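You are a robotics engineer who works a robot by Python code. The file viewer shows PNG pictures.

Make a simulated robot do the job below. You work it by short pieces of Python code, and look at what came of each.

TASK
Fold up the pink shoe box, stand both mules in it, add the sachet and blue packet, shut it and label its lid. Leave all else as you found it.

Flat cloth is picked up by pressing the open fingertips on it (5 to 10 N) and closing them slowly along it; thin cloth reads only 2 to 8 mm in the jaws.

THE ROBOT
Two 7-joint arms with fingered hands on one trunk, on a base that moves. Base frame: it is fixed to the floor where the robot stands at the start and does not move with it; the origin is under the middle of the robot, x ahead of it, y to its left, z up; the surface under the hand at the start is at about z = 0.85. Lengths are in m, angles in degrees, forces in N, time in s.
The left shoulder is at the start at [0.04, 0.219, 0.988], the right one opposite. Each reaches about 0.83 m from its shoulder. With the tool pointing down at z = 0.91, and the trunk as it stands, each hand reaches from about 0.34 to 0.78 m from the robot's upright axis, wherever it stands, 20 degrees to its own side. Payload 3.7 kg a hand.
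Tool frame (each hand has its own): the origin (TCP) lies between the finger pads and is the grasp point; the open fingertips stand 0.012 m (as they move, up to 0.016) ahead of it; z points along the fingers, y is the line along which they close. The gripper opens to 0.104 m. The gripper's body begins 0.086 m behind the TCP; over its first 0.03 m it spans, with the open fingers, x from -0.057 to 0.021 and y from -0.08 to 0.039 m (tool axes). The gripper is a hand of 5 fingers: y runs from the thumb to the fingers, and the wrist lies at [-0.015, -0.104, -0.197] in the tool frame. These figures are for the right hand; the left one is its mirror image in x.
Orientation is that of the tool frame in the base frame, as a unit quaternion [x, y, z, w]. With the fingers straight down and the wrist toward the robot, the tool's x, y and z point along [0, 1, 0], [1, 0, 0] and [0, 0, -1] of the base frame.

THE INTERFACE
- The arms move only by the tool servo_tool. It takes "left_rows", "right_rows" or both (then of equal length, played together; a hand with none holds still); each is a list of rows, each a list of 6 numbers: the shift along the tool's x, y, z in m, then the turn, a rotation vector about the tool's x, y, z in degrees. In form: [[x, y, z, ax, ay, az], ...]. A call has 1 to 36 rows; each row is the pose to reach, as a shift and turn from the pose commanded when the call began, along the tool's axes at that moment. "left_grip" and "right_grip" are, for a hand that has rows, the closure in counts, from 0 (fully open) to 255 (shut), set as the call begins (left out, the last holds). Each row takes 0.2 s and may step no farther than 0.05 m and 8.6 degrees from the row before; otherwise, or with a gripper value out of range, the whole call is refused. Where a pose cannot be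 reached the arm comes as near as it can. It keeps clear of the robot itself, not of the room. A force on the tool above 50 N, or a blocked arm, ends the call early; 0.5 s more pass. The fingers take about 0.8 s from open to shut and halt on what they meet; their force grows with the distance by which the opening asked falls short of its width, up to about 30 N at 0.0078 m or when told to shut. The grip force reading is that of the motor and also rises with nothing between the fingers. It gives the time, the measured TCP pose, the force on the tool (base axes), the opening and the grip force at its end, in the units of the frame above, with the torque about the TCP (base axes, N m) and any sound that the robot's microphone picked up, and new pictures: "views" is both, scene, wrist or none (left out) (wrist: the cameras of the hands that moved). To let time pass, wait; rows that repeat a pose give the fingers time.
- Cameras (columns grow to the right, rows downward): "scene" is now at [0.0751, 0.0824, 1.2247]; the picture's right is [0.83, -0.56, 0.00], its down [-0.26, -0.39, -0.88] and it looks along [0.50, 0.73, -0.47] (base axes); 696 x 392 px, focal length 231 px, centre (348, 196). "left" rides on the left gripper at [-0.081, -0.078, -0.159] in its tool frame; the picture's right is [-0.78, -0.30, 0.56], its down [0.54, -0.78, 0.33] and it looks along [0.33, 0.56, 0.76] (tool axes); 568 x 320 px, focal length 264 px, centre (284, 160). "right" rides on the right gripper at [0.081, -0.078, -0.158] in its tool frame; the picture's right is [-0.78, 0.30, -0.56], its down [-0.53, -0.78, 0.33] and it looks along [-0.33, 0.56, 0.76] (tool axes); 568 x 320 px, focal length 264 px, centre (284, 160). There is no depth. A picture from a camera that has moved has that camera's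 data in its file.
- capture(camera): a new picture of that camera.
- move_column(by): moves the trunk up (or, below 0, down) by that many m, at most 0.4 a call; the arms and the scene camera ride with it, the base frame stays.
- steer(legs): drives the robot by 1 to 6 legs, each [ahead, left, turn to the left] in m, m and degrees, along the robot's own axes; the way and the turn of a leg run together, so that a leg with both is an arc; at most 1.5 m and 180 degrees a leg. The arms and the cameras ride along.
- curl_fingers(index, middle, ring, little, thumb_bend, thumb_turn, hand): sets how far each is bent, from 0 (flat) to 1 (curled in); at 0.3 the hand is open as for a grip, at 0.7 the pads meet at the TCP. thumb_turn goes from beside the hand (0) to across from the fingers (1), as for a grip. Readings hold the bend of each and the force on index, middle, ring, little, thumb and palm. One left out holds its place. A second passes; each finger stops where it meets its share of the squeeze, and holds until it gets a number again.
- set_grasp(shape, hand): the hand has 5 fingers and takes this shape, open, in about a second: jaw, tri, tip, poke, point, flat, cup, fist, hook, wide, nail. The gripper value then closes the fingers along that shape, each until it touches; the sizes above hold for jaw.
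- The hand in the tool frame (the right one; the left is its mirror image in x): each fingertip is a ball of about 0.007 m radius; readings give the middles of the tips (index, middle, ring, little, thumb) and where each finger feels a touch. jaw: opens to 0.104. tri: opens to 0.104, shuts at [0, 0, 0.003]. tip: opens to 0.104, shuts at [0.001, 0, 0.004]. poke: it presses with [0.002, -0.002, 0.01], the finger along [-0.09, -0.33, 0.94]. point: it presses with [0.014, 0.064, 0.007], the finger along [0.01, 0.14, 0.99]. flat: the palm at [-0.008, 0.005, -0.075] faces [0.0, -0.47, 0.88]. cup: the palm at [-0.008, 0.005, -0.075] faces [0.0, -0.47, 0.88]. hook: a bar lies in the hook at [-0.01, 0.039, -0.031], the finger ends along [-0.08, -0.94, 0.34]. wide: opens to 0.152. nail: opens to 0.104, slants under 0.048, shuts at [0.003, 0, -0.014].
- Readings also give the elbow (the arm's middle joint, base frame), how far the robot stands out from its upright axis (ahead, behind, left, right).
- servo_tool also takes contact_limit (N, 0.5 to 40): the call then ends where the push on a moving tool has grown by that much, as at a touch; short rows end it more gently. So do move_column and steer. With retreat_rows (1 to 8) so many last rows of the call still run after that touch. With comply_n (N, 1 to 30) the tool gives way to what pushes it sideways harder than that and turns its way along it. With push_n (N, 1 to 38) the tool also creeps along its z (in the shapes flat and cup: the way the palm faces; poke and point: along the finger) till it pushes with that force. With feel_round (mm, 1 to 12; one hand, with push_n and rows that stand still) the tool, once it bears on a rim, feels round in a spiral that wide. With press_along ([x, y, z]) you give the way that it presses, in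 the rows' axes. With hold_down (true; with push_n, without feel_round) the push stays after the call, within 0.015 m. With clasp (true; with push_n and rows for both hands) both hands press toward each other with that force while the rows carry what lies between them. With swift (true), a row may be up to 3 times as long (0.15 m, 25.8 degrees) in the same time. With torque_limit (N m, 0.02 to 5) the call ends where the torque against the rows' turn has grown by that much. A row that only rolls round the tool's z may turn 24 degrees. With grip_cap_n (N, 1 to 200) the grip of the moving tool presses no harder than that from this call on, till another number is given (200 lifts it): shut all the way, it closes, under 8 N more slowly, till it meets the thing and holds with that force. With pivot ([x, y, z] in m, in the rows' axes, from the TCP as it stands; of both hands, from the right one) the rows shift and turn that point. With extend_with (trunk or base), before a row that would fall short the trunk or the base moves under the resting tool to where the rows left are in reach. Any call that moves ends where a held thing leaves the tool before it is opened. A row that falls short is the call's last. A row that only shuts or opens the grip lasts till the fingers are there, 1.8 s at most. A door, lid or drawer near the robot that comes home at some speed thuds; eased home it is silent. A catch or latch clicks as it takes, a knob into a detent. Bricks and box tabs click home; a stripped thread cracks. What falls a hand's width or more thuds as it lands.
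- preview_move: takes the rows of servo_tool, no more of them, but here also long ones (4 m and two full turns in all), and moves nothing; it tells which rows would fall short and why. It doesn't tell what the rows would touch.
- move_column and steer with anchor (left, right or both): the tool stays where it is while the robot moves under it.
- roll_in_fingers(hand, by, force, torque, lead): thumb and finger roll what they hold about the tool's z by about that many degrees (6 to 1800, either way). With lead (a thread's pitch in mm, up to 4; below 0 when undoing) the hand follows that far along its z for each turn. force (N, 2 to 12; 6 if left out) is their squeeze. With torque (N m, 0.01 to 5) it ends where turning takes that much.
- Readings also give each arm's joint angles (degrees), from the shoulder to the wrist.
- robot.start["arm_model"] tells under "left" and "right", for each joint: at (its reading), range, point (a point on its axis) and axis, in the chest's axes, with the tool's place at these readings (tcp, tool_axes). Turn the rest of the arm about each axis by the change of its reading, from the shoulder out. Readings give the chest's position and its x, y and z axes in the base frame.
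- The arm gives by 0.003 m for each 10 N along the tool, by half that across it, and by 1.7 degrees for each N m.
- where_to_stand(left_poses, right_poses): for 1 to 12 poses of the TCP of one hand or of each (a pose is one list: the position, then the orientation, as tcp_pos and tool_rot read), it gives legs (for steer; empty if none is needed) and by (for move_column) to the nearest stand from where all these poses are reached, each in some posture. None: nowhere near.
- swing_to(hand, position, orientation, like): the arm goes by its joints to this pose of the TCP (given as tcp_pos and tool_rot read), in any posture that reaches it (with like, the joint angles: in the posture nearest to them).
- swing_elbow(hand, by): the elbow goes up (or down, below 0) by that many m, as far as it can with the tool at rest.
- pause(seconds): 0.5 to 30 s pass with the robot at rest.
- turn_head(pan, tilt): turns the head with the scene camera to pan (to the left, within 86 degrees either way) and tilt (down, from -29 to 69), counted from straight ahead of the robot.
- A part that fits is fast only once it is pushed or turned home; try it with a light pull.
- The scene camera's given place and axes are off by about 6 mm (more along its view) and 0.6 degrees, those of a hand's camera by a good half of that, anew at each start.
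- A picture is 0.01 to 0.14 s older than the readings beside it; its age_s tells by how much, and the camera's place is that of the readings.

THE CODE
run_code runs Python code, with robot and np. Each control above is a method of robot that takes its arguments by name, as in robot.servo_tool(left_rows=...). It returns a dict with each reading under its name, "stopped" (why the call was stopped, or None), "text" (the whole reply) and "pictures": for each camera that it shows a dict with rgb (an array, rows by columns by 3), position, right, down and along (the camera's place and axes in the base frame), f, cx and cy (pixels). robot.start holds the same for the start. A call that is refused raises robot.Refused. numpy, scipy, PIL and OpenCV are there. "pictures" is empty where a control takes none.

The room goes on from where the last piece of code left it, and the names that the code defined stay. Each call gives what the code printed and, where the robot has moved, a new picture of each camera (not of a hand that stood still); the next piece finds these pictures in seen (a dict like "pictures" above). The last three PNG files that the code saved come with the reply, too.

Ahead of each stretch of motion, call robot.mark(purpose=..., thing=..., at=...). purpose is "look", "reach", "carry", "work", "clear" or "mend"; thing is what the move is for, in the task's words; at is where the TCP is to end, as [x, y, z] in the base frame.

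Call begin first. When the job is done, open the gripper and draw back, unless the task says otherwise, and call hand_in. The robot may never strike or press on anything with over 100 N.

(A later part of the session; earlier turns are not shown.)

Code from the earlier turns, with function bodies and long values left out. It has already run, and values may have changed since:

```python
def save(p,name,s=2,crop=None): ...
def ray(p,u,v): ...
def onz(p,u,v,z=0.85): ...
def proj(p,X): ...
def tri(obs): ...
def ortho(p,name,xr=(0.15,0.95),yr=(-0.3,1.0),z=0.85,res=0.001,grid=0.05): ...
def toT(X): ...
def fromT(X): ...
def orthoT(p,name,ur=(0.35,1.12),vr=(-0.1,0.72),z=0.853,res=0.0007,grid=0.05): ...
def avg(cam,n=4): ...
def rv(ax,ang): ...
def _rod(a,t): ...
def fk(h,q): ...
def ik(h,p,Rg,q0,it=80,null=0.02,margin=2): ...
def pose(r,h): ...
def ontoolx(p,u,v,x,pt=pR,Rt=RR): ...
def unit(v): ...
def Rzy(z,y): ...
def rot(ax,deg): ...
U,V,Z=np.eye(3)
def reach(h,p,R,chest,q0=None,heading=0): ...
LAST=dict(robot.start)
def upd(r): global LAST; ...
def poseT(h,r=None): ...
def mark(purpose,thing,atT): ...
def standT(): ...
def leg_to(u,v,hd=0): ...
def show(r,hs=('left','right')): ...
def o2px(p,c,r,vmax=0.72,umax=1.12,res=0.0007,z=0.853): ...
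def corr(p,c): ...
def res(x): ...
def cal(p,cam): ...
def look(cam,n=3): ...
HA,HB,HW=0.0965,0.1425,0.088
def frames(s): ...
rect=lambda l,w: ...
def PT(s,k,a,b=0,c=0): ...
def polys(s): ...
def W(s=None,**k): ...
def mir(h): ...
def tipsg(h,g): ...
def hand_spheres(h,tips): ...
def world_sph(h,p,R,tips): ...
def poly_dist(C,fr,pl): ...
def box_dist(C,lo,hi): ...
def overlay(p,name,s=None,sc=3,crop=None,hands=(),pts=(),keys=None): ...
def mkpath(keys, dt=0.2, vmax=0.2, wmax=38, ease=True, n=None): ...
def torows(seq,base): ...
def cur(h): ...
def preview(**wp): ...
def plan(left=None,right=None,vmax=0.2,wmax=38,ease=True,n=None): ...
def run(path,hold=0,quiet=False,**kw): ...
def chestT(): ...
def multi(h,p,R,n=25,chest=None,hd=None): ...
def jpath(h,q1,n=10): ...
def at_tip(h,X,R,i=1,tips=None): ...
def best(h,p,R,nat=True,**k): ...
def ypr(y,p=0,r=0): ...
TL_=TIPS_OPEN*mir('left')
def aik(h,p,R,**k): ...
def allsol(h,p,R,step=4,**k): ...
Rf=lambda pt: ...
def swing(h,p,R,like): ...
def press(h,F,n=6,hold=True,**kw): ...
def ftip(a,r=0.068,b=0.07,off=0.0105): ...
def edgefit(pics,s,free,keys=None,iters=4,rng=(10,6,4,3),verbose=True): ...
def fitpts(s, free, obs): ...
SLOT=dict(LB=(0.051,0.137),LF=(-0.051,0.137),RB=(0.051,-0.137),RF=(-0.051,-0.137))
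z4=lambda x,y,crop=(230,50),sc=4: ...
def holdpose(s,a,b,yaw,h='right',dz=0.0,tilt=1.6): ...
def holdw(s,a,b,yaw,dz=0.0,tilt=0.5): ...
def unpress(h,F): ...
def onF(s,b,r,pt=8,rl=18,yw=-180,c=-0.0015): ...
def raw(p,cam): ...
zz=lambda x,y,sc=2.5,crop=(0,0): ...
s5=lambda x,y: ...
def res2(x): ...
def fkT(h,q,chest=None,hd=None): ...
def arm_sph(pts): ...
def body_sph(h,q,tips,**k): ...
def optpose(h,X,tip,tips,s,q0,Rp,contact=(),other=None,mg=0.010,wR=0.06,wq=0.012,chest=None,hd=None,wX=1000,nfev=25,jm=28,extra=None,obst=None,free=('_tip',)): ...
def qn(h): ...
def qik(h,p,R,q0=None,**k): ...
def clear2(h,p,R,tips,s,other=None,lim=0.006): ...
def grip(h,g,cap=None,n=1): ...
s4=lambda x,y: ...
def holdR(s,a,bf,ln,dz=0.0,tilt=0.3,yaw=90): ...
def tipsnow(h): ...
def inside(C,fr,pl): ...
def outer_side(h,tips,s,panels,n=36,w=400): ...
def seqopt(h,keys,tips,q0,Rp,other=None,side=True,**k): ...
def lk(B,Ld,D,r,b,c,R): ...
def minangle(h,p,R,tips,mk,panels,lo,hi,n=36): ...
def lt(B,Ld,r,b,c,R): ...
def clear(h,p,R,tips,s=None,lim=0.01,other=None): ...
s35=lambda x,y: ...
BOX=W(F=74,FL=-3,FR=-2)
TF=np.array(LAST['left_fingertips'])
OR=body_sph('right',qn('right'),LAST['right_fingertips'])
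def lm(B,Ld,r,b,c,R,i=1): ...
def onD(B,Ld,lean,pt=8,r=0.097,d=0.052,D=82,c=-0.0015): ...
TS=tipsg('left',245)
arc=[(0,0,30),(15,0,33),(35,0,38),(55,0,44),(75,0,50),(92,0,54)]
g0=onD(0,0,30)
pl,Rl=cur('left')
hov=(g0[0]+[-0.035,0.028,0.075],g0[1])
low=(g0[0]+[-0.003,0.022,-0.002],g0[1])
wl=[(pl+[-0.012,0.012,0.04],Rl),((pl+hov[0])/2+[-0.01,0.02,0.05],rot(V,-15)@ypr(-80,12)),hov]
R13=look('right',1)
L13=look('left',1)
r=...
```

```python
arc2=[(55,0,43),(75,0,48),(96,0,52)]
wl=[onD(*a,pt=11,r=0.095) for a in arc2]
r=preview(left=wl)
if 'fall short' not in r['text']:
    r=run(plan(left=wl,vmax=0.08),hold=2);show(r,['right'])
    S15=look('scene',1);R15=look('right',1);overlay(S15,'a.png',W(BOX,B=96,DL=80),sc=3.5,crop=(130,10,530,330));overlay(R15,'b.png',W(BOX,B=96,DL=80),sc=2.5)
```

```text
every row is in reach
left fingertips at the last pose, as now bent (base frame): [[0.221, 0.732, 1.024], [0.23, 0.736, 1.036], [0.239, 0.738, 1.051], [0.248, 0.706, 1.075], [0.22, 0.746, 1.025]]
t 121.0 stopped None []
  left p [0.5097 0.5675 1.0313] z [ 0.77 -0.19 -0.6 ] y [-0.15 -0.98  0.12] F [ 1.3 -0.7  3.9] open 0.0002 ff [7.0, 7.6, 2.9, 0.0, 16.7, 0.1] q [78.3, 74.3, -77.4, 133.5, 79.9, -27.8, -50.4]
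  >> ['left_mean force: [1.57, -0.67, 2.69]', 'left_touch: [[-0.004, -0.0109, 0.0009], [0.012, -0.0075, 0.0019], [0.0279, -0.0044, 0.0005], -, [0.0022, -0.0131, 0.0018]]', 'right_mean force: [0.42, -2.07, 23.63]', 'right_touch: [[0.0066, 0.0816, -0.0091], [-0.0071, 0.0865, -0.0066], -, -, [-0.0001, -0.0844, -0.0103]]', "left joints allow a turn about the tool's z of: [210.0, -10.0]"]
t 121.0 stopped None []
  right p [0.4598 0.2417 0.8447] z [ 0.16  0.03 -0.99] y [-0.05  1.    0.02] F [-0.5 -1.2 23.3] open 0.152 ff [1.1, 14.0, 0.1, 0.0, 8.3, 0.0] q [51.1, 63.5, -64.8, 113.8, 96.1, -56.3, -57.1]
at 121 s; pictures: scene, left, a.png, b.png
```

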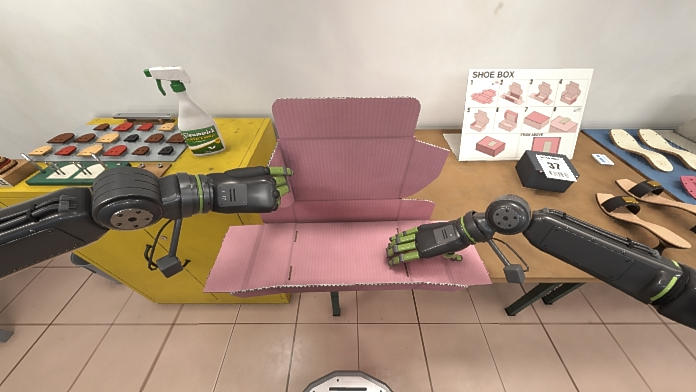

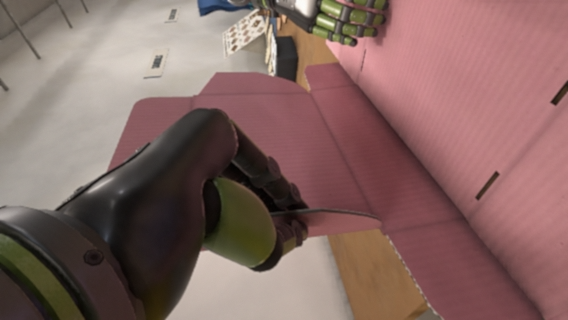

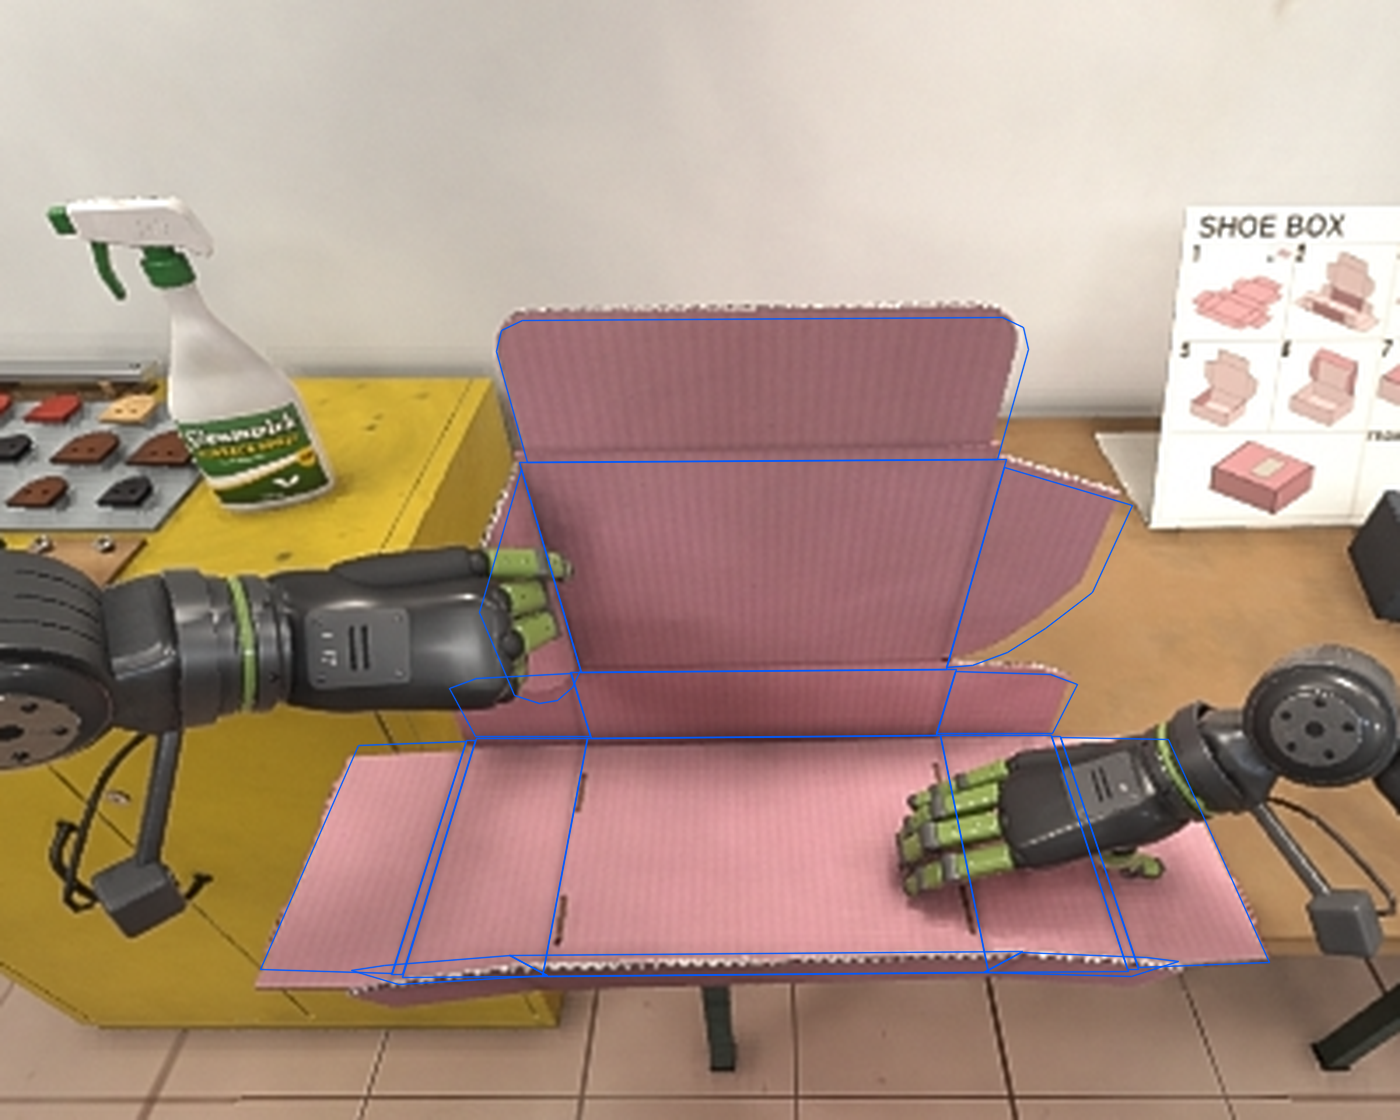

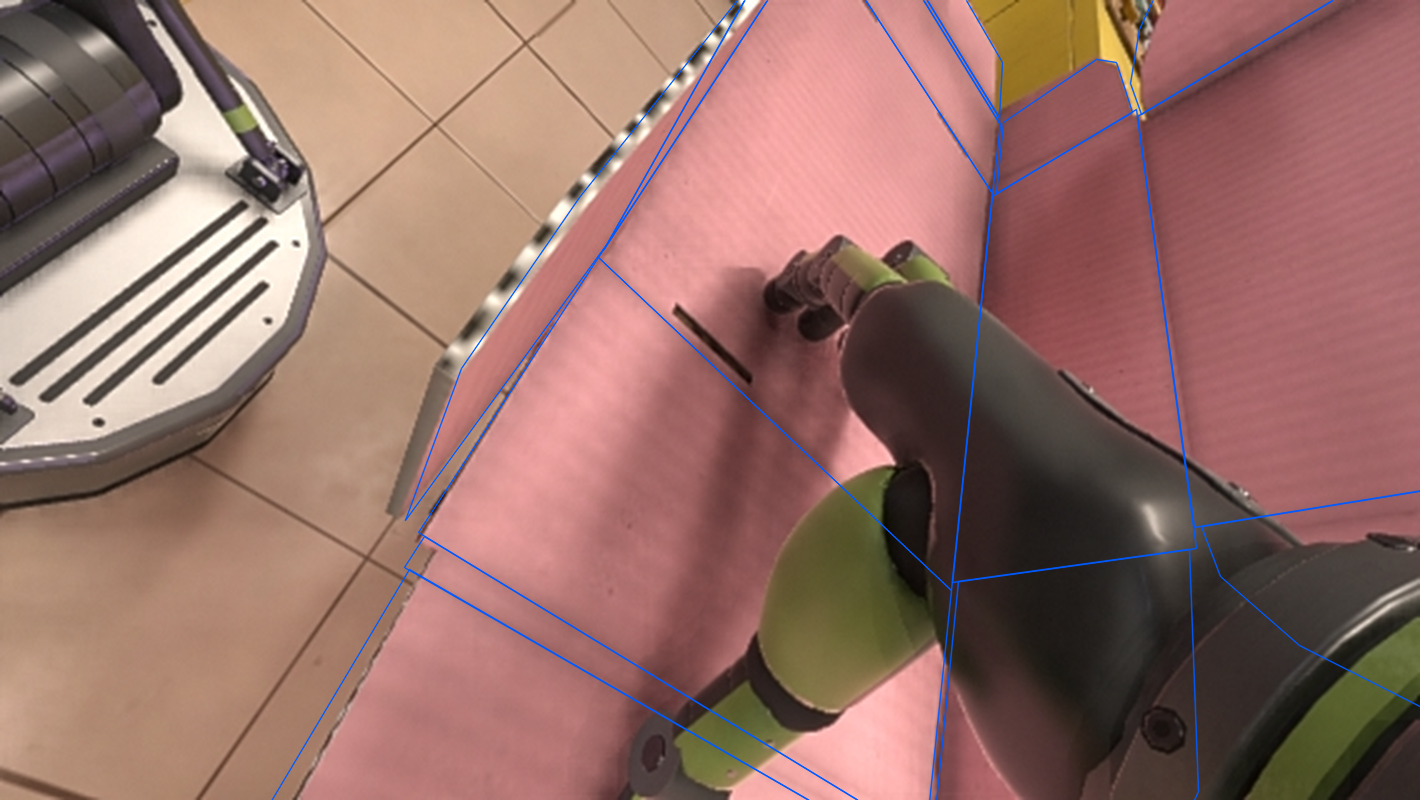

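```python
BOX=W(u=0.485,v=0.426,yaw=0.9,DL=52,FL=-3,FR=-2)
TS=tipsg('left',255);OR=body_sph('right',qn('right'),LAST['right_fingertips'])
def lc(B,Ld,r,b,c,R): return at_tip('left',PT(W(BOX,B=B,Lid=Ld),'Lid',r,b,c),R,0,TS)
def Rc_(az,dn,rl): # tool z at azimuth az, dn below horizontal; y up; rl: roll about z
    return rot(Z,az)@rot(V,dn)@rot(U,rl)@Rzy(U,Z)
for rl0 in(0,-25,25):
  print('roll',rl0)
  K=[(36,0,0.05,0.17,-0.02,Rc_(-75,30,rl0)),(38,0,0.046,0.117,-0.014,Rc_(-75,30,rl0)),(60,4,0.043,0.115,-0.012,Rc_(-80,33,rl0)),(85,7,0.04,0.115,-0.012,Rc_(-85,38,rl0)),(110,7,0.034,0.115,-0.012,Rc_(-88,42,rl0)),(136,5,0.026,0.115,-0.012,Rc_(-90,45,rl0))]
  for k in K:
    p,R=lc(*k);print(k[0],p.round(3),clear2('left',p,R,TS,W(BOX,B=k[0],Lid=k[1]),OR,0.012),best('left',p,R)[:2])
```

```text
roll 0
36 [0.706 0.608 0.913] {'wrist>cab': -26} (-1, None)
38 [0.698 0.555 0.92 ] {'idx>Lid': -4, 'idx_tip>Lid': -6, 'mid>Lid': -6, 'mid_tip>Lid': 5, 'ring>Lid': 0, 'ring_tip>Lid': 12, 'idx>DL': -10, 'idx_tip>DL': 3, 'mid>DL': -10, 'mid_tip>DL': 7, 'ring>DL': 0, 'ring_tip>DL': 12, 'palm>DL': 2, 'wrist>cab': -20} (23, array([  57.,   18.,  -28.,   25.,  132.,  -82., -102.]))
60 [0.658 0.552 0.958] {'idx>Lid': -10, 'idx_tip>Lid': -3, 'mid>Lid': -3, 'ring>Lid': 11, 'idx>DL': -10, 'idx_tip>DL': 6, 'mid>DL': -3, 'ring>DL': 11, 'palm>DL': 10} (36, array([ 48.,  24., -22.,  51., 126., -79., -86.]))
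85 [0.603 0.551 0.978] {'idx>Lid': 0, 'idx_tip>Lid': 3, 'thumb_tip>Lid': 8, 'idx>DL': 0, 'idx_tip>DL': 10, 'thumb_tip>DL': 8} (38, array([ 43.,  31., -23.,  70., 125., -77., -76.]))
110 [0.551 0.55  0.968] {'idx_tip>Lid': 4, 'thumb_tip>Lid': 4, 'thumb_tip>DL': 5} (39, array([ 37.,  37., -24.,  83., 125., -75., -72.]))
136 [0.51  0.549 0.937] {'thumb_tip>B': 9, 'idx_tip>Lid': 4, 'thumb_tip>Lid': 0, 'thumb_tip>BL': 11, 'thumb_tip>DL': 2} (39, array([ 28.,  38., -20.,  91., 121., -76., -71.]))
roll -25
36 [0.703 0.608 0.912] {'wrist>cab': -4} (42, array([ 44.,  23., -12.,  44., 120., -69., -73.]))
38 [0.694 0.555 0.918] {'idx>Lid': -8, 'idx_tip>Lid': -3, 'mid>Lid': 1, 'mid_tip>Lid': 11, 'thumb_tip>Lid': 12, 'idx>DL': -11, 'idx_tip>DL': 3, 'mid>DL': 1, 'mid_tip>DL': 11, 'thumb_tip>DL': 12, 'palm>DL': 6, 'wrist>cab': 9} (44, array([ 39.,  21., -15.,  56., 119., -60., -68.]))
60 [0.654 0.552 0.957] {'idx>Lid': -7, 'idx_tip>Lid': 0, 'mid>Lid': 9, 'thumb>Lid': 8, 'thumb_tip>Lid': 3, 'idx>DL': -8, 'idx_tip>DL': 7, 'mid>DL': 9, 'thumb>DL': 7, 'thumb_tip>DL': 3} (48, array([ 37.,  27., -17.,  71., 116., -60., -56.]))
85 [0.6   0.552 0.976] {'idx>Lid': 9, 'idx_tip>Lid': 4, 'thumb>Lid': 9, 'thumb_tip>Lid': -1, 'idx>DL': 10, 'thumb>DL': 5, 'thumb_tip>DL': -1} (50, array([ 32.,  29., -12.,  85., 109., -65., -45.]))
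110 [0.547 0.551 0.967] {'idx_tip>Lid': 4, 'thumb>Lid': 10, 'thumb_tip>Lid': -2, 'thumb>DL': 6, 'thumb_tip>DL': -1} (48, array([ 25.,  35., -12.,  96., 110., -64., -42.]))
136 [0.506 0.55  0.936] {'idx_tip>Lid': 4, 'mid_tip>Lid': 10, 'thumb>Lid': 11, 'thumb_tip>Lid': -5, 'thumb>DL': 8, 'thumb_tip>DL': -3} (41, array([ 18.,  40., -14., 103., 111., -62., -45.]))
roll 25
36 [0.709 0.607 0.916] {'wrist>cab': -10, 'cam>cab': 3} (-1, None)
38 [0.701 0.554 0.923] {'idx>Lid': -1, 'idx_tip>Lid': -7, 'mid>Lid': -6, 'mid_tip>Lid': -2, 'ring>Lid': -7, 'ring_tip>Lid': -1, 'lit>Lid': -3, 'lit_tip>Lid': -2, 'idx>DL': -10, 'idx_tip>DL': 3, 'mid>DL': -11, 'mid_tip>DL': 4, 'ring>DL': -9, 'ring_tip>DL': 3, 'lit>DL': -6, 'lit_tip>DL': -2, 'palm>DL': -1, 'wrist>cab': -3} (-1, None)
60 [0.661 0.55  0.961] {'idx>Lid': -4, 'idx_tip>Lid': -6, 'mid>Lid': -10, 'mid_tip>Lid': 5, 'ring>Lid': -7, 'lit>Lid': 8, 'idx>DL': -12, 'idx_tip>DL': 5, 'mid>DL': -10, 'ring>DL': -7, 'lit>DL': 8, 'palm>DL': 6} (17, array([  82.,   21., -130.,   23., -144.,  -97., -133.]))
85 [0.606 0.549 0.98 ] {'idx>Lid': -10, 'idx_tip>Lid': -1, 'mid>Lid': 6, 'idx>DL': -10, 'idx_tip>DL': 8, 'mid>DL': 6} (24, array([  57.,   30.,  -41.,   54.,  136.,  -91., -104.]))
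110 [0.553 0.548 0.971] {'idx>Lid': 6, 'idx_tip>Lid': 4, 'thumb_tip>Lid': 11, 'idx>DL': 9, 'idx_tip>DL': 11} (28, array([ 51.,  38., -42.,  71., 136., -86., -99.]))
136 [0.512 0.547 0.939] {'thumb_tip>B': 11, 'idx_tip>Lid': 4, 'thumb_tip>Lid': 6, 'thumb_tip>DL': 8} (29, array([ 43.,  40., -38.,  81., 132., -86., -98.]))
at 121 s; pictures: none, as the robot has not moved
```

```python
wl=[onD(75,0,48,pt=11,r=0.095),onD(50,0,44,pt=11,r=0.095)]
mark('clear','lid flap of the pink shoe box',[0.63,0.66,1.01])
r=run(plan(left=wl,vmax=0.12))
r=grip('left',110)
p,R=cur('left')
out=[(p+[-0.03,0.012,0.022],R),(np.array([0.62,0.645,1.025]),Rc_(-45,33,-40))]
print([clear('left',*a,tipsg('left',110),W(BOX,B=40),0.01) for a in plan(left=out,vmax=0.14)['left']])
r=run(plan(left=out,vmax=0.14))
S16=look('scene',1);R16=look('right',1);L16=look('left',1);overlay(S16,'a.png',W(BOX,B=40),sc=3.5,crop=(130,10,530,330));overlay(R16,'b.png',W(BOX,B=40),sc=2.5);overlay(L16,'c.png',W(BOX,B=40),sc=2.5)
```

```text
[left off target by 0.0046 m, 0.5 deg]
t 123.0 stopped None []
  left p [0.6541 0.5707 1.028 ] z [ 0.68 -0.18 -0.71] y [-0.12 -0.98  0.14] F [1.1 0.9 1.3] open 0.0001 ff [10.9, 4.5, 0.2, 0.1, 16.0, 0.0] q [82.4, 53.1, -76.6, 95.9, 107.4, -39.7, -76.3]
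  >> ['left_touch: [[-0.0049, -0.0098, 0.0017], [0.0112, -0.0087, 0.0035], -, -, [-0.0021, -0.0129, 0.0026]]', 'right_touch: [[0.0067, 0.082, -0.0086], [-0.0064, 0.0861, -0.0073], -, -, [0.0012, -0.0841, -0.0116]]', "left joints allow a turn about the tool's z of: [200.0, -20.0]"]
t 125.7 stopped None []
  left p [0.6554 0.5685 1.0274] z [ 0.68 -0.18 -0.71] y [-0.12 -0.98  0.13] F [ 0.4  0.1 -0.5] open 0.0585 ff [0.0, 0.0, 0.1, 0.0, 0.0, 0.0] q [82.4, 53.2, -76.9, 96.4, 106.3, -38.9, -75.3]
    0.0 [[-0.0062, 0.0361, 0.0043], [0.0112, 0.0361, 0.0043], [0.0279, 0.0366, -0.0001], [0.0422, 0.0388, -0.0121], [0.0004, -0.037, 0.0032]] None
[{}, {}, {}, {}, {}, {}, {}, {}, {}, {}, {}, {}, {}, {}, {}, {}]
t 129.5 stopped None []
  left p [0.62   0.6461 1.0217] z [ 0.59 -0.6  -0.54] y [0.75 0.16 0.64] F [ 0.1 -0.3  0. ] open 0.0585 ff [0.0, 0.0, 0.0, 0.0, 0.1, 0.0] q [81.5, 73.8, -99.2, 117.5, 145.2, 25.6, -29.1]
  >> ['right_touch: [[0.0067, 0.0821, -0.0094], [-0.0081, 0.087, -0.0056], -, -, [0.0003, -0.0855, -0.0103]]', "left joints allow a turn about the tool's z of: [10.0, -10.0]"]
at 130 s; pictures: scene, left, a.png, b.png, c.png
```

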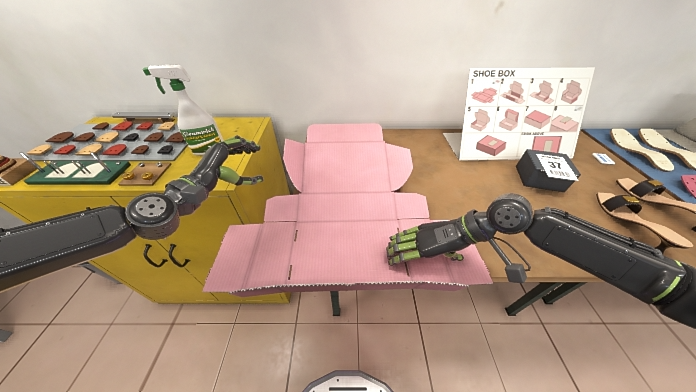

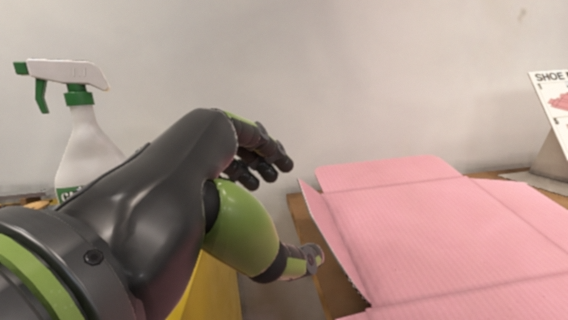

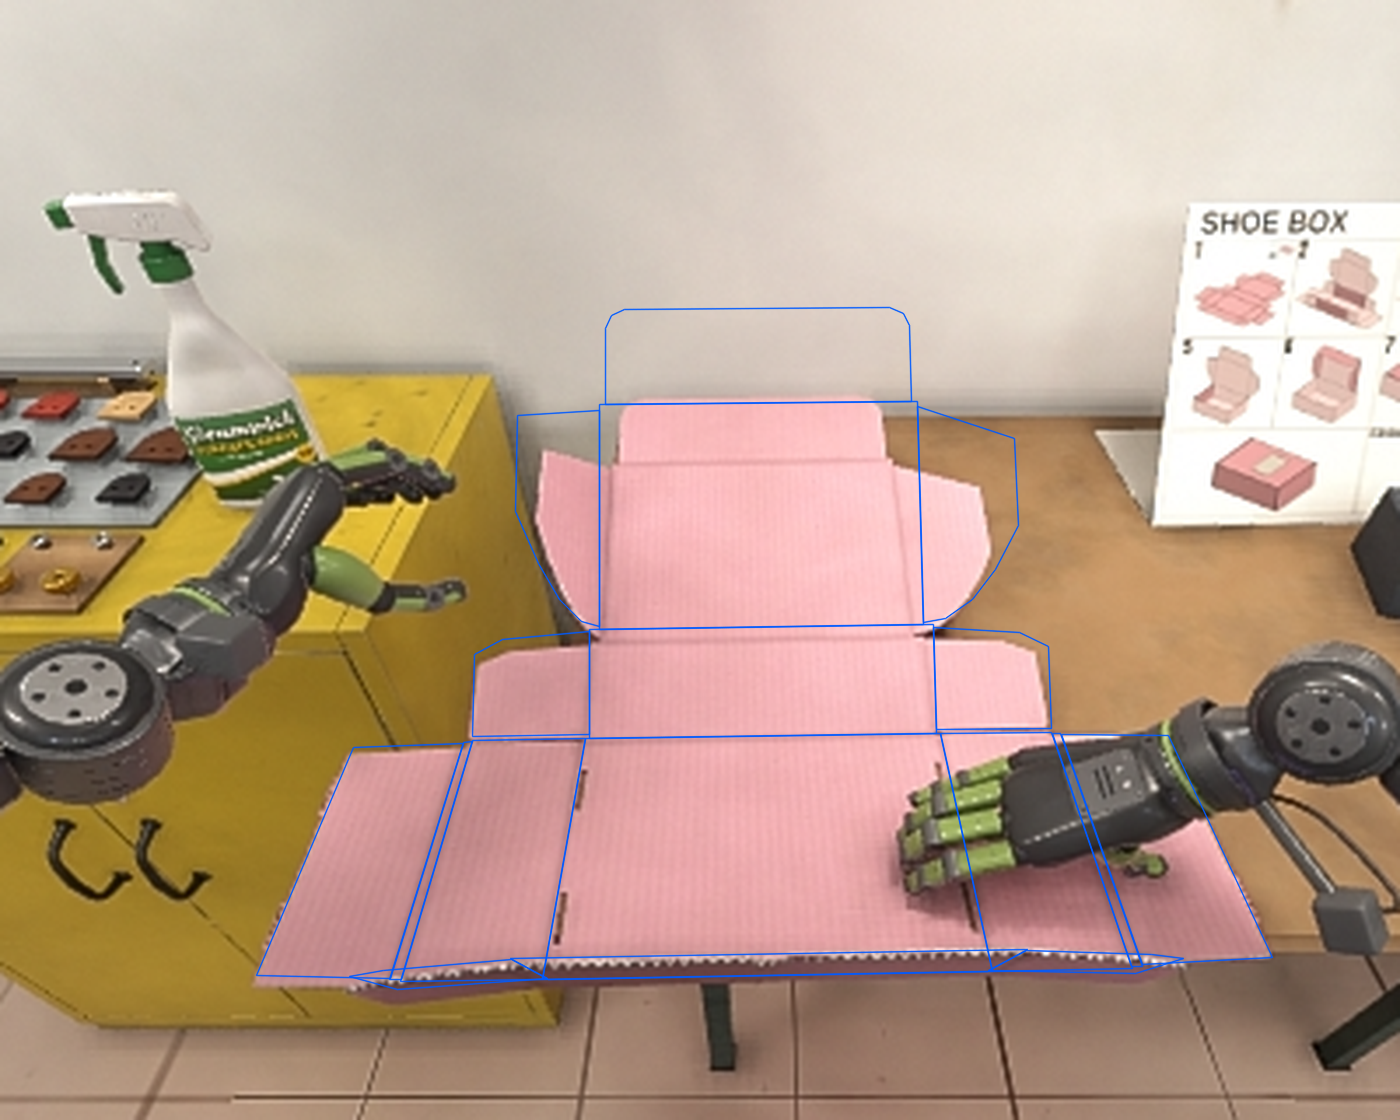

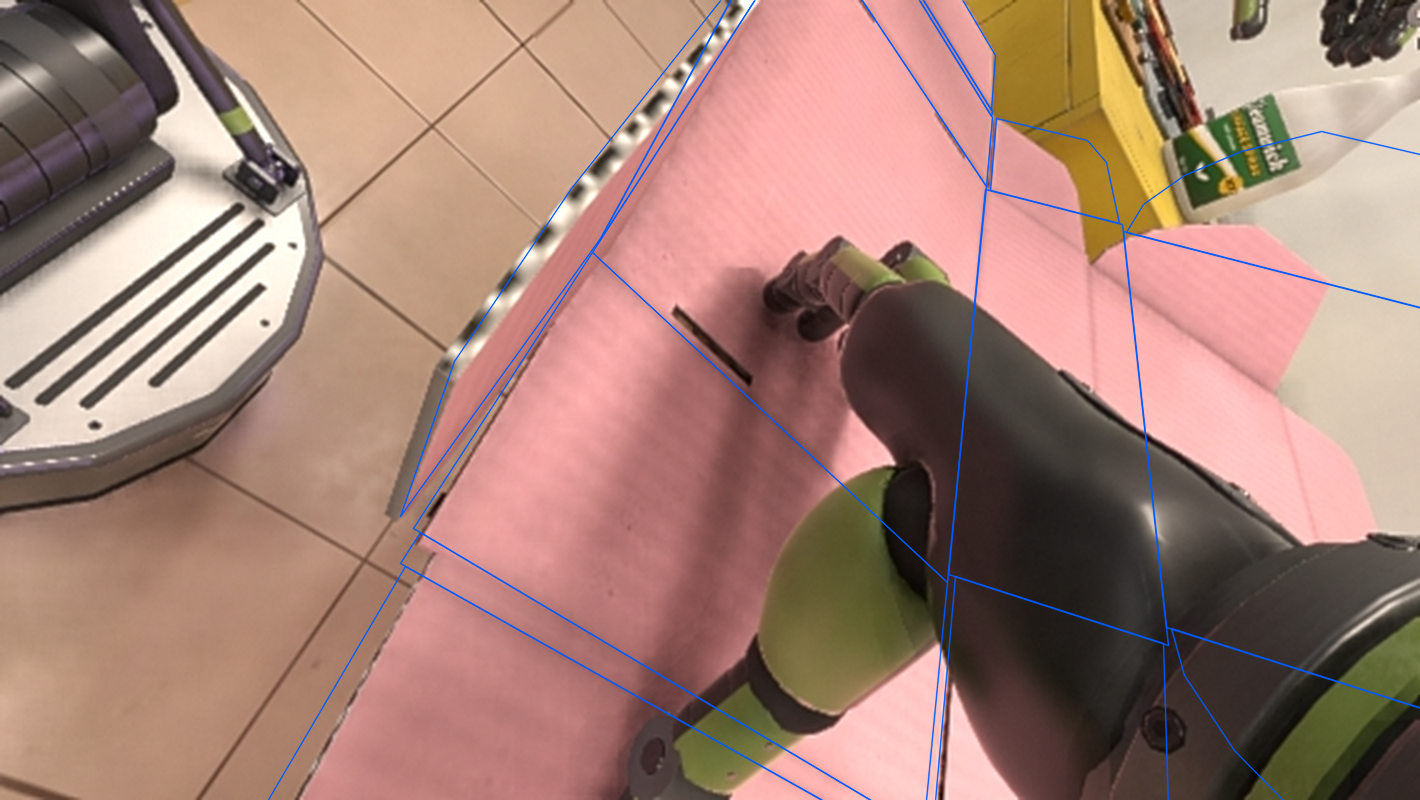

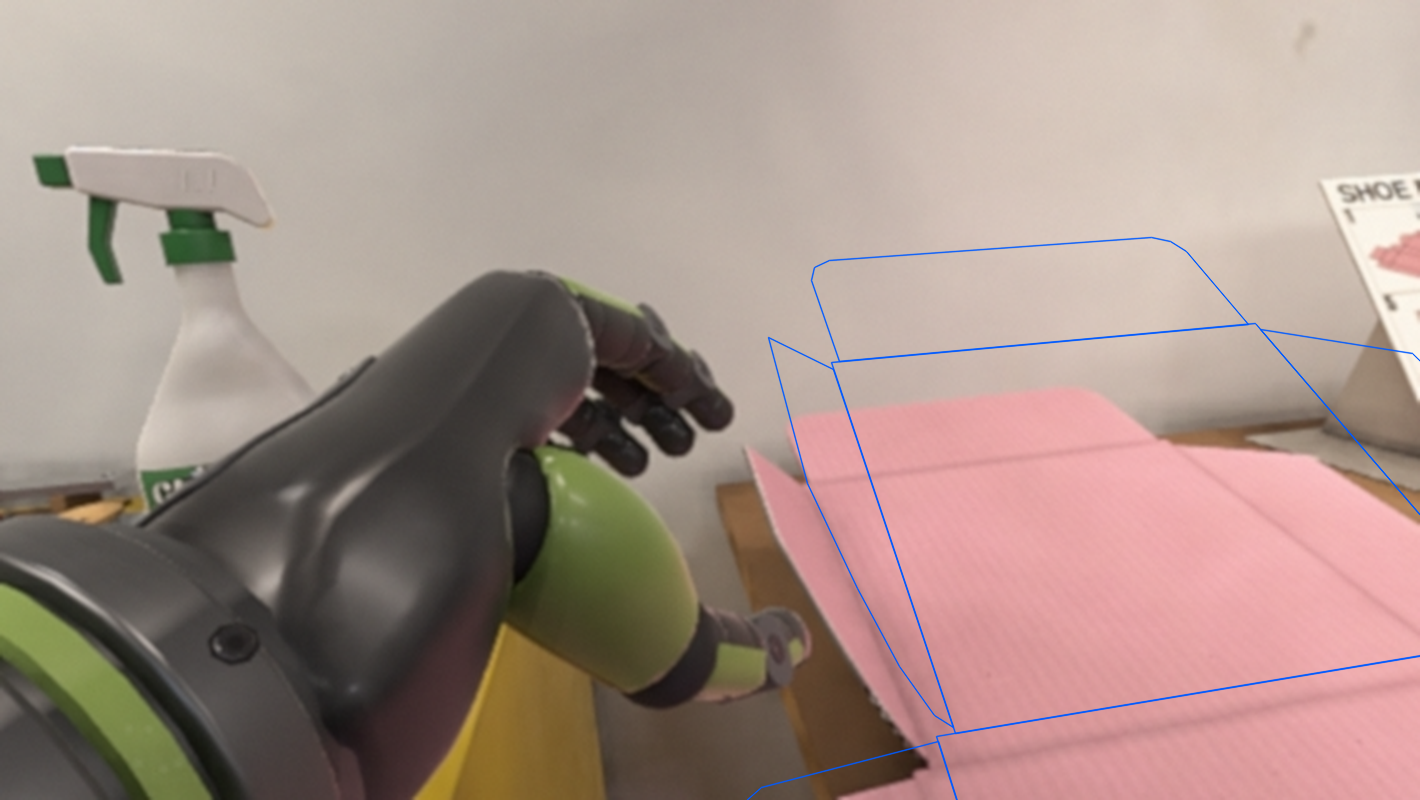

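```python
s35=lambda x,y:zz(x,y,3.5,(130,10))
BOX=fitpts(W(B=22,Lid=-3),['u','v','yaw','DL','B','Lid','F'],[(S16,s35(581,790),'base',SLOT['LB']),(S16,s35(560,918),'base',SLOT['LF']),(S16,s35(255,986),'IL',(0.0855,-0.091)),(S16,s35(353,750),'IL',(0.0855,0.091)),(S16,s35(1271,961),'IR',(0.0855,-0.091)),
 (S16,s35(979,487),'DR',(0.08,0.154)),(R16,zz(713,346),'base',SLOT['RF']),(R16,zz(1327,287),'DL',(0.08,0.154)),(R16,zz(1256,226),'DL',(0.08,0.081)),(S16,s35(680,960),'F',(HW,-0.1,HW,0.1)),
 (L16,zz(745,445),'DL',(0.08,0.154)),(L16,zz(1100,728),'B',(HW,-0.1,HW,0.1)),(R16,zz(1094,340),'B',(HW,-0.1,HW,0.1)),(L16,zz(1000,459),'Lid',(0.187,-0.1,0.187,0.1))])
OR=body_sph('right',qn('right'),LAST['right_fingertips'])
Re=ypr(-63,13,3)
def lm0(r,b,z,R):
    X=PT(W(BOX,B=0,Lid=0),'Lid',r,b,z);return at_tip('left',X,R,1,TF)
Kpre=[lm0(-0.01,0.215,0.115,ypr(-58,14,3)),lm0(0.025,0.218,0.062,Re),lm0(0.036,0.20,0.030,Re),lm0(0.048,0.155,0.024,Re),lm0(0.055,0.118,0.027,ypr(-66,17,3))]
Kb=[lt(33,2,0.045,0.112,-0.011,ypr(-71,17)),lt(50,5,0.044,0.112,-0.011,ypr(-77,13)),
    lt(72,8,0.042,0.112,-0.011,ypr(-83,10)),lt(98,8,0.038,0.112,-0.011,ypr(-88,5)),lt(120,8,0.030,0.112,-0.011,ypr(-90,0)),lt(134,8,0.022,0.112,-0.011,ypr(-90,-3))]
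for i,(p,R) in enumerate(Kpre+Kb):
    mk=lambda a:W(BOX,B=a,Lid=min(8,a/6))
    a=minangle('left',p,R,TF,mk,('Lid','DL'),20,145) if i>=5 else None
    print(i,a,p.round(3),clear2('left',p,R,TF,mk(a) if a else BOX,OR,0.02),best('left',p,R)[:2])
print(clear('right',*poseT('right'),LAST['right_fingertips'],W(BOX,B=134,Lid=8),0.004))
r=preview(left=Kpre+Kb)
```

```text
{'u': 0.4855, 'v': 0.4259, 'yaw': 1.292, 'DL': 51.8, 'B': 20.4194, 'Lid': -3.6964, 'F': 72.3783} res [ 0.6 -1.2  0.9 -1.8  0.2 -2.3 -0.3 -0.3  0.2 -2.3  0.7  0.5 -1.4 -0.3  0.1 -1.5  0.7 -0.3  0.  -0.9 -0.7  1.2  0.1  2. ]
0 None [0.596 0.719 0.93 ] {} (54, array([ 51.,  63., -46.,  90., 106., -58., -48.]))
1 None [0.638 0.728 0.879] {} (52, array([ 54.,  53., -49.,  70., 108., -63., -64.]))
2 None [0.649 0.71  0.847] {'idx>BL': 13, 'idx_tip>BL': 13} (54, array([ 53.,  48., -50.,  66., 107., -61., -66.]))
3 None [0.662 0.665 0.841] {'idx_tip>Lid': 17, 'idx>BL': 14, 'idx_tip>DL': 17, 'mid_tip>table': 20} (57, array([ 57.,  45., -57.,  67., 107., -55., -62.]))
4 None [0.675 0.629 0.837] {'idx>B': 18, 'idx>Lid': -4, 'idx_tip>Lid': -3, 'mid>Lid': 2, 'mid_tip>Lid': 6, 'ring>Lid': 15, 'ring_tip>Lid': 11, 'idx>BL': 18, 'thumb>BL': 17, 'idx>DL': -4, 'idx_tip>DL': -2, 'mid>DL': 2, 'mid_tip>DL': 6, 'ring>DL': 14, 'ring_tip>DL': 11} (58, array([ 55.,  38., -51.,  62., 106., -57., -67.]))
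5 36.0 [0.679 0.624 0.872] {'idx>Lid': 0, 'idx_tip>Lid': 6, 'mid>Lid': 13, 'idx>DL': 0, 'idx_tip>DL': 9, 'mid>DL': 13, 'palm>DL': 18} (48, array([ 62.,  36., -54.,  54., 111., -67., -70.]))
6 52.0 [0.66  0.627 0.911] {'idx>Lid': -1, 'idx_tip>Lid': 4, 'mid>Lid': 16, 'idx>DL': -1, 'idx_tip>DL': 7, 'mid>DL': 16} (45, array([ 72.,  40., -68.,  58., 119., -69., -69.]))
7 73.0 [0.624 0.629 0.941] {'idx>Lid': 0, 'idx_tip>Lid': 2, 'mid>Lid': 19, 'idx>DL': 0, 'idx_tip>DL': 6, 'mid>DL': 19} (42, array([ 78.,  45., -74.,  68., 122., -72., -67.]))
8 97.0 [0.574 0.63  0.952] {'idx>Lid': 2, 'idx_tip>Lid': 1, 'mid_tip>Lid': 20, 'idx>DL': 2, 'idx_tip>DL': 5} (42, array([ 83.,  51., -80.,  82., 122., -72., -63.]))
9 119.0 [0.535 0.631 0.94 ] {'mid_tip>B': 18, 'idx>Lid': 8, 'idx_tip>Lid': 1, 'mid_tip>Lid': 14, 'idx>DL': 9, 'idx_tip>DL': 8} (45, array([ 87.,  56., -88.,  93., 119., -69., -59.]))
10 132.0 [0.517 0.631 0.924] {'idx_tip>B': 16, 'mid_tip>B': 8, 'idx>Lid': 10, 'idx_tip>Lid': -1, 'mid>Lid': 19, 'mid_tip>Lid': 8, 'idx>DL': 10, 'idx_tip>DL': 8, 'mid_tip>DL': 20} (46, array([ 84.,  57., -86.,  98., 114., -68., -55.]))
{'idx_tip>base': -1, 'mid_tip>base': 1, 'lit>Lid': 3, 'lit>DR': -9, 'palm>DR': -19, 'wrist>DR': -4, 'thumb_tip>IR': -1, 'idx_tip>table': 2, 'thumb_tip>table': 2}
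every row is in reach
left fingertips at the last pose, as now bent (base frame): [[0.212, 0.756, 0.916], [0.228, 0.763, 0.916], [0.243, 0.77, 0.92], [0.257, 0.773, 0.932], [0.187, 0.825, 0.921]]
at 130 s; pictures: scene
```

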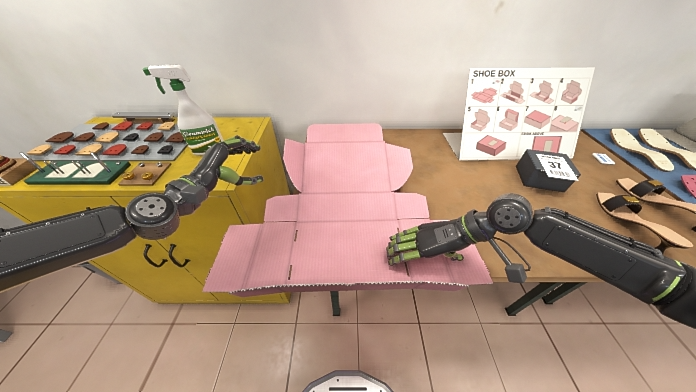

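```python
mark('reach','back wall of the pink shoe box',Kpre[-1][0])
r=upd(robot.curl_fingers(hand='left',index=0.05,middle=0.05,ring=0.05,little=0.05,thumb_bend=0.1,thumb_turn=0.0))
r=run(plan(left=Kpre,vmax=[0.15,0.14,0.1,0.08,0.07]));print(r['left_fingertips'])
if not r['stopped']:
    mark('work','back wall of the pink shoe box',Kb[-1][0])
    r=run(plan(left=Kb,vmax=0.075),hold=2);show(r,['right'])
    s=W(BOX,B=134,Lid=8)
    S17=look('scene',1);R17=look('right',1);L17=look('left',1);overlay(S17,'a.png',s,sc=3.5,crop=(130,60,530,380));overlay(R17,'b.png',s,sc=2.5);overlay(L17,'c.png',s,sc=2.5)
```

```text
t 135.3 stopped None []
  left p [0.6764 0.628  0.8354] z [ 0.17 -0.25 -0.95] y [ 0.39 -0.87  0.29] F [-0.   0.7 -0.2] open 0.1632 ff [0.7, 0.0, 0.0, 0.0, 0.1, 0.0] q [69.0, 43.3, -82.1, 62.3, 131.2, -45.1, -74.5]
  >> ['left_touch: [[-0.0137, 0.0789, -0.0442], -, -, -, -]', 'right_touch: [[0.0055, 0.082, -0.0087], [-0.0067, 0.0875, -0.0062], -, -, [0.0011, -0.085, -0.0109]]', "left joints allow a turn about the tool's z of: [40.0, -30.0]"]
[[-0.01, 0.0921, -0.0189], [0.0118, 0.1001, -0.0131], [0.0313, 0.0925, -0.0187], [0.0519, 0.074, -0.0344], [-0.1081, -0.0405, -0.0867]]
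t 139.4 stopped None []
  left p [0.5188 0.6314 0.9235] z [ 0.01  0.04 -1.  ] y [ 0.01 -1.   -0.04] F [-0.2  0.4  2. ] open 0.1654 ff [1.7, 0.1, 0.1, 0.0, 0.1, 0.1] q [87.1, 57.5, -91.1, 98.1, 115.9, -65.0, -55.9]
  >> ['left_mean force: [0.6, 0.44, 1.48]', 'left_touch: [[-0.0144, 0.093, -0.0172], -, -, -, -]', 'right_mean force: [-0.63, -1.72, 24.5]', 'right_touch: [[0.007, 0.0813, -0.0078], [-0.0067, 0.0869, -0.0068], -, -, [0.0007, -0.0843, -0.0113]]', "left joints allow a turn about the tool's z of: [140.0, -190.0]"]
t 139.4 stopped None []
  right p [0.4596 0.242  0.8443] z [ 0.15  0.03 -0.99] y [-0.04  1.    0.02] F [-0.7 -2.1 24.3] open 0.1518 ff [1.4, 14.4, 0.0, 0.0, 9.1, 0.3] q [51.0, 63.6, -64.7, 113.8, 96.3, -56.2, -56.9]
at 139 s; pictures: scene, left, a.png, b.png, c.png
```

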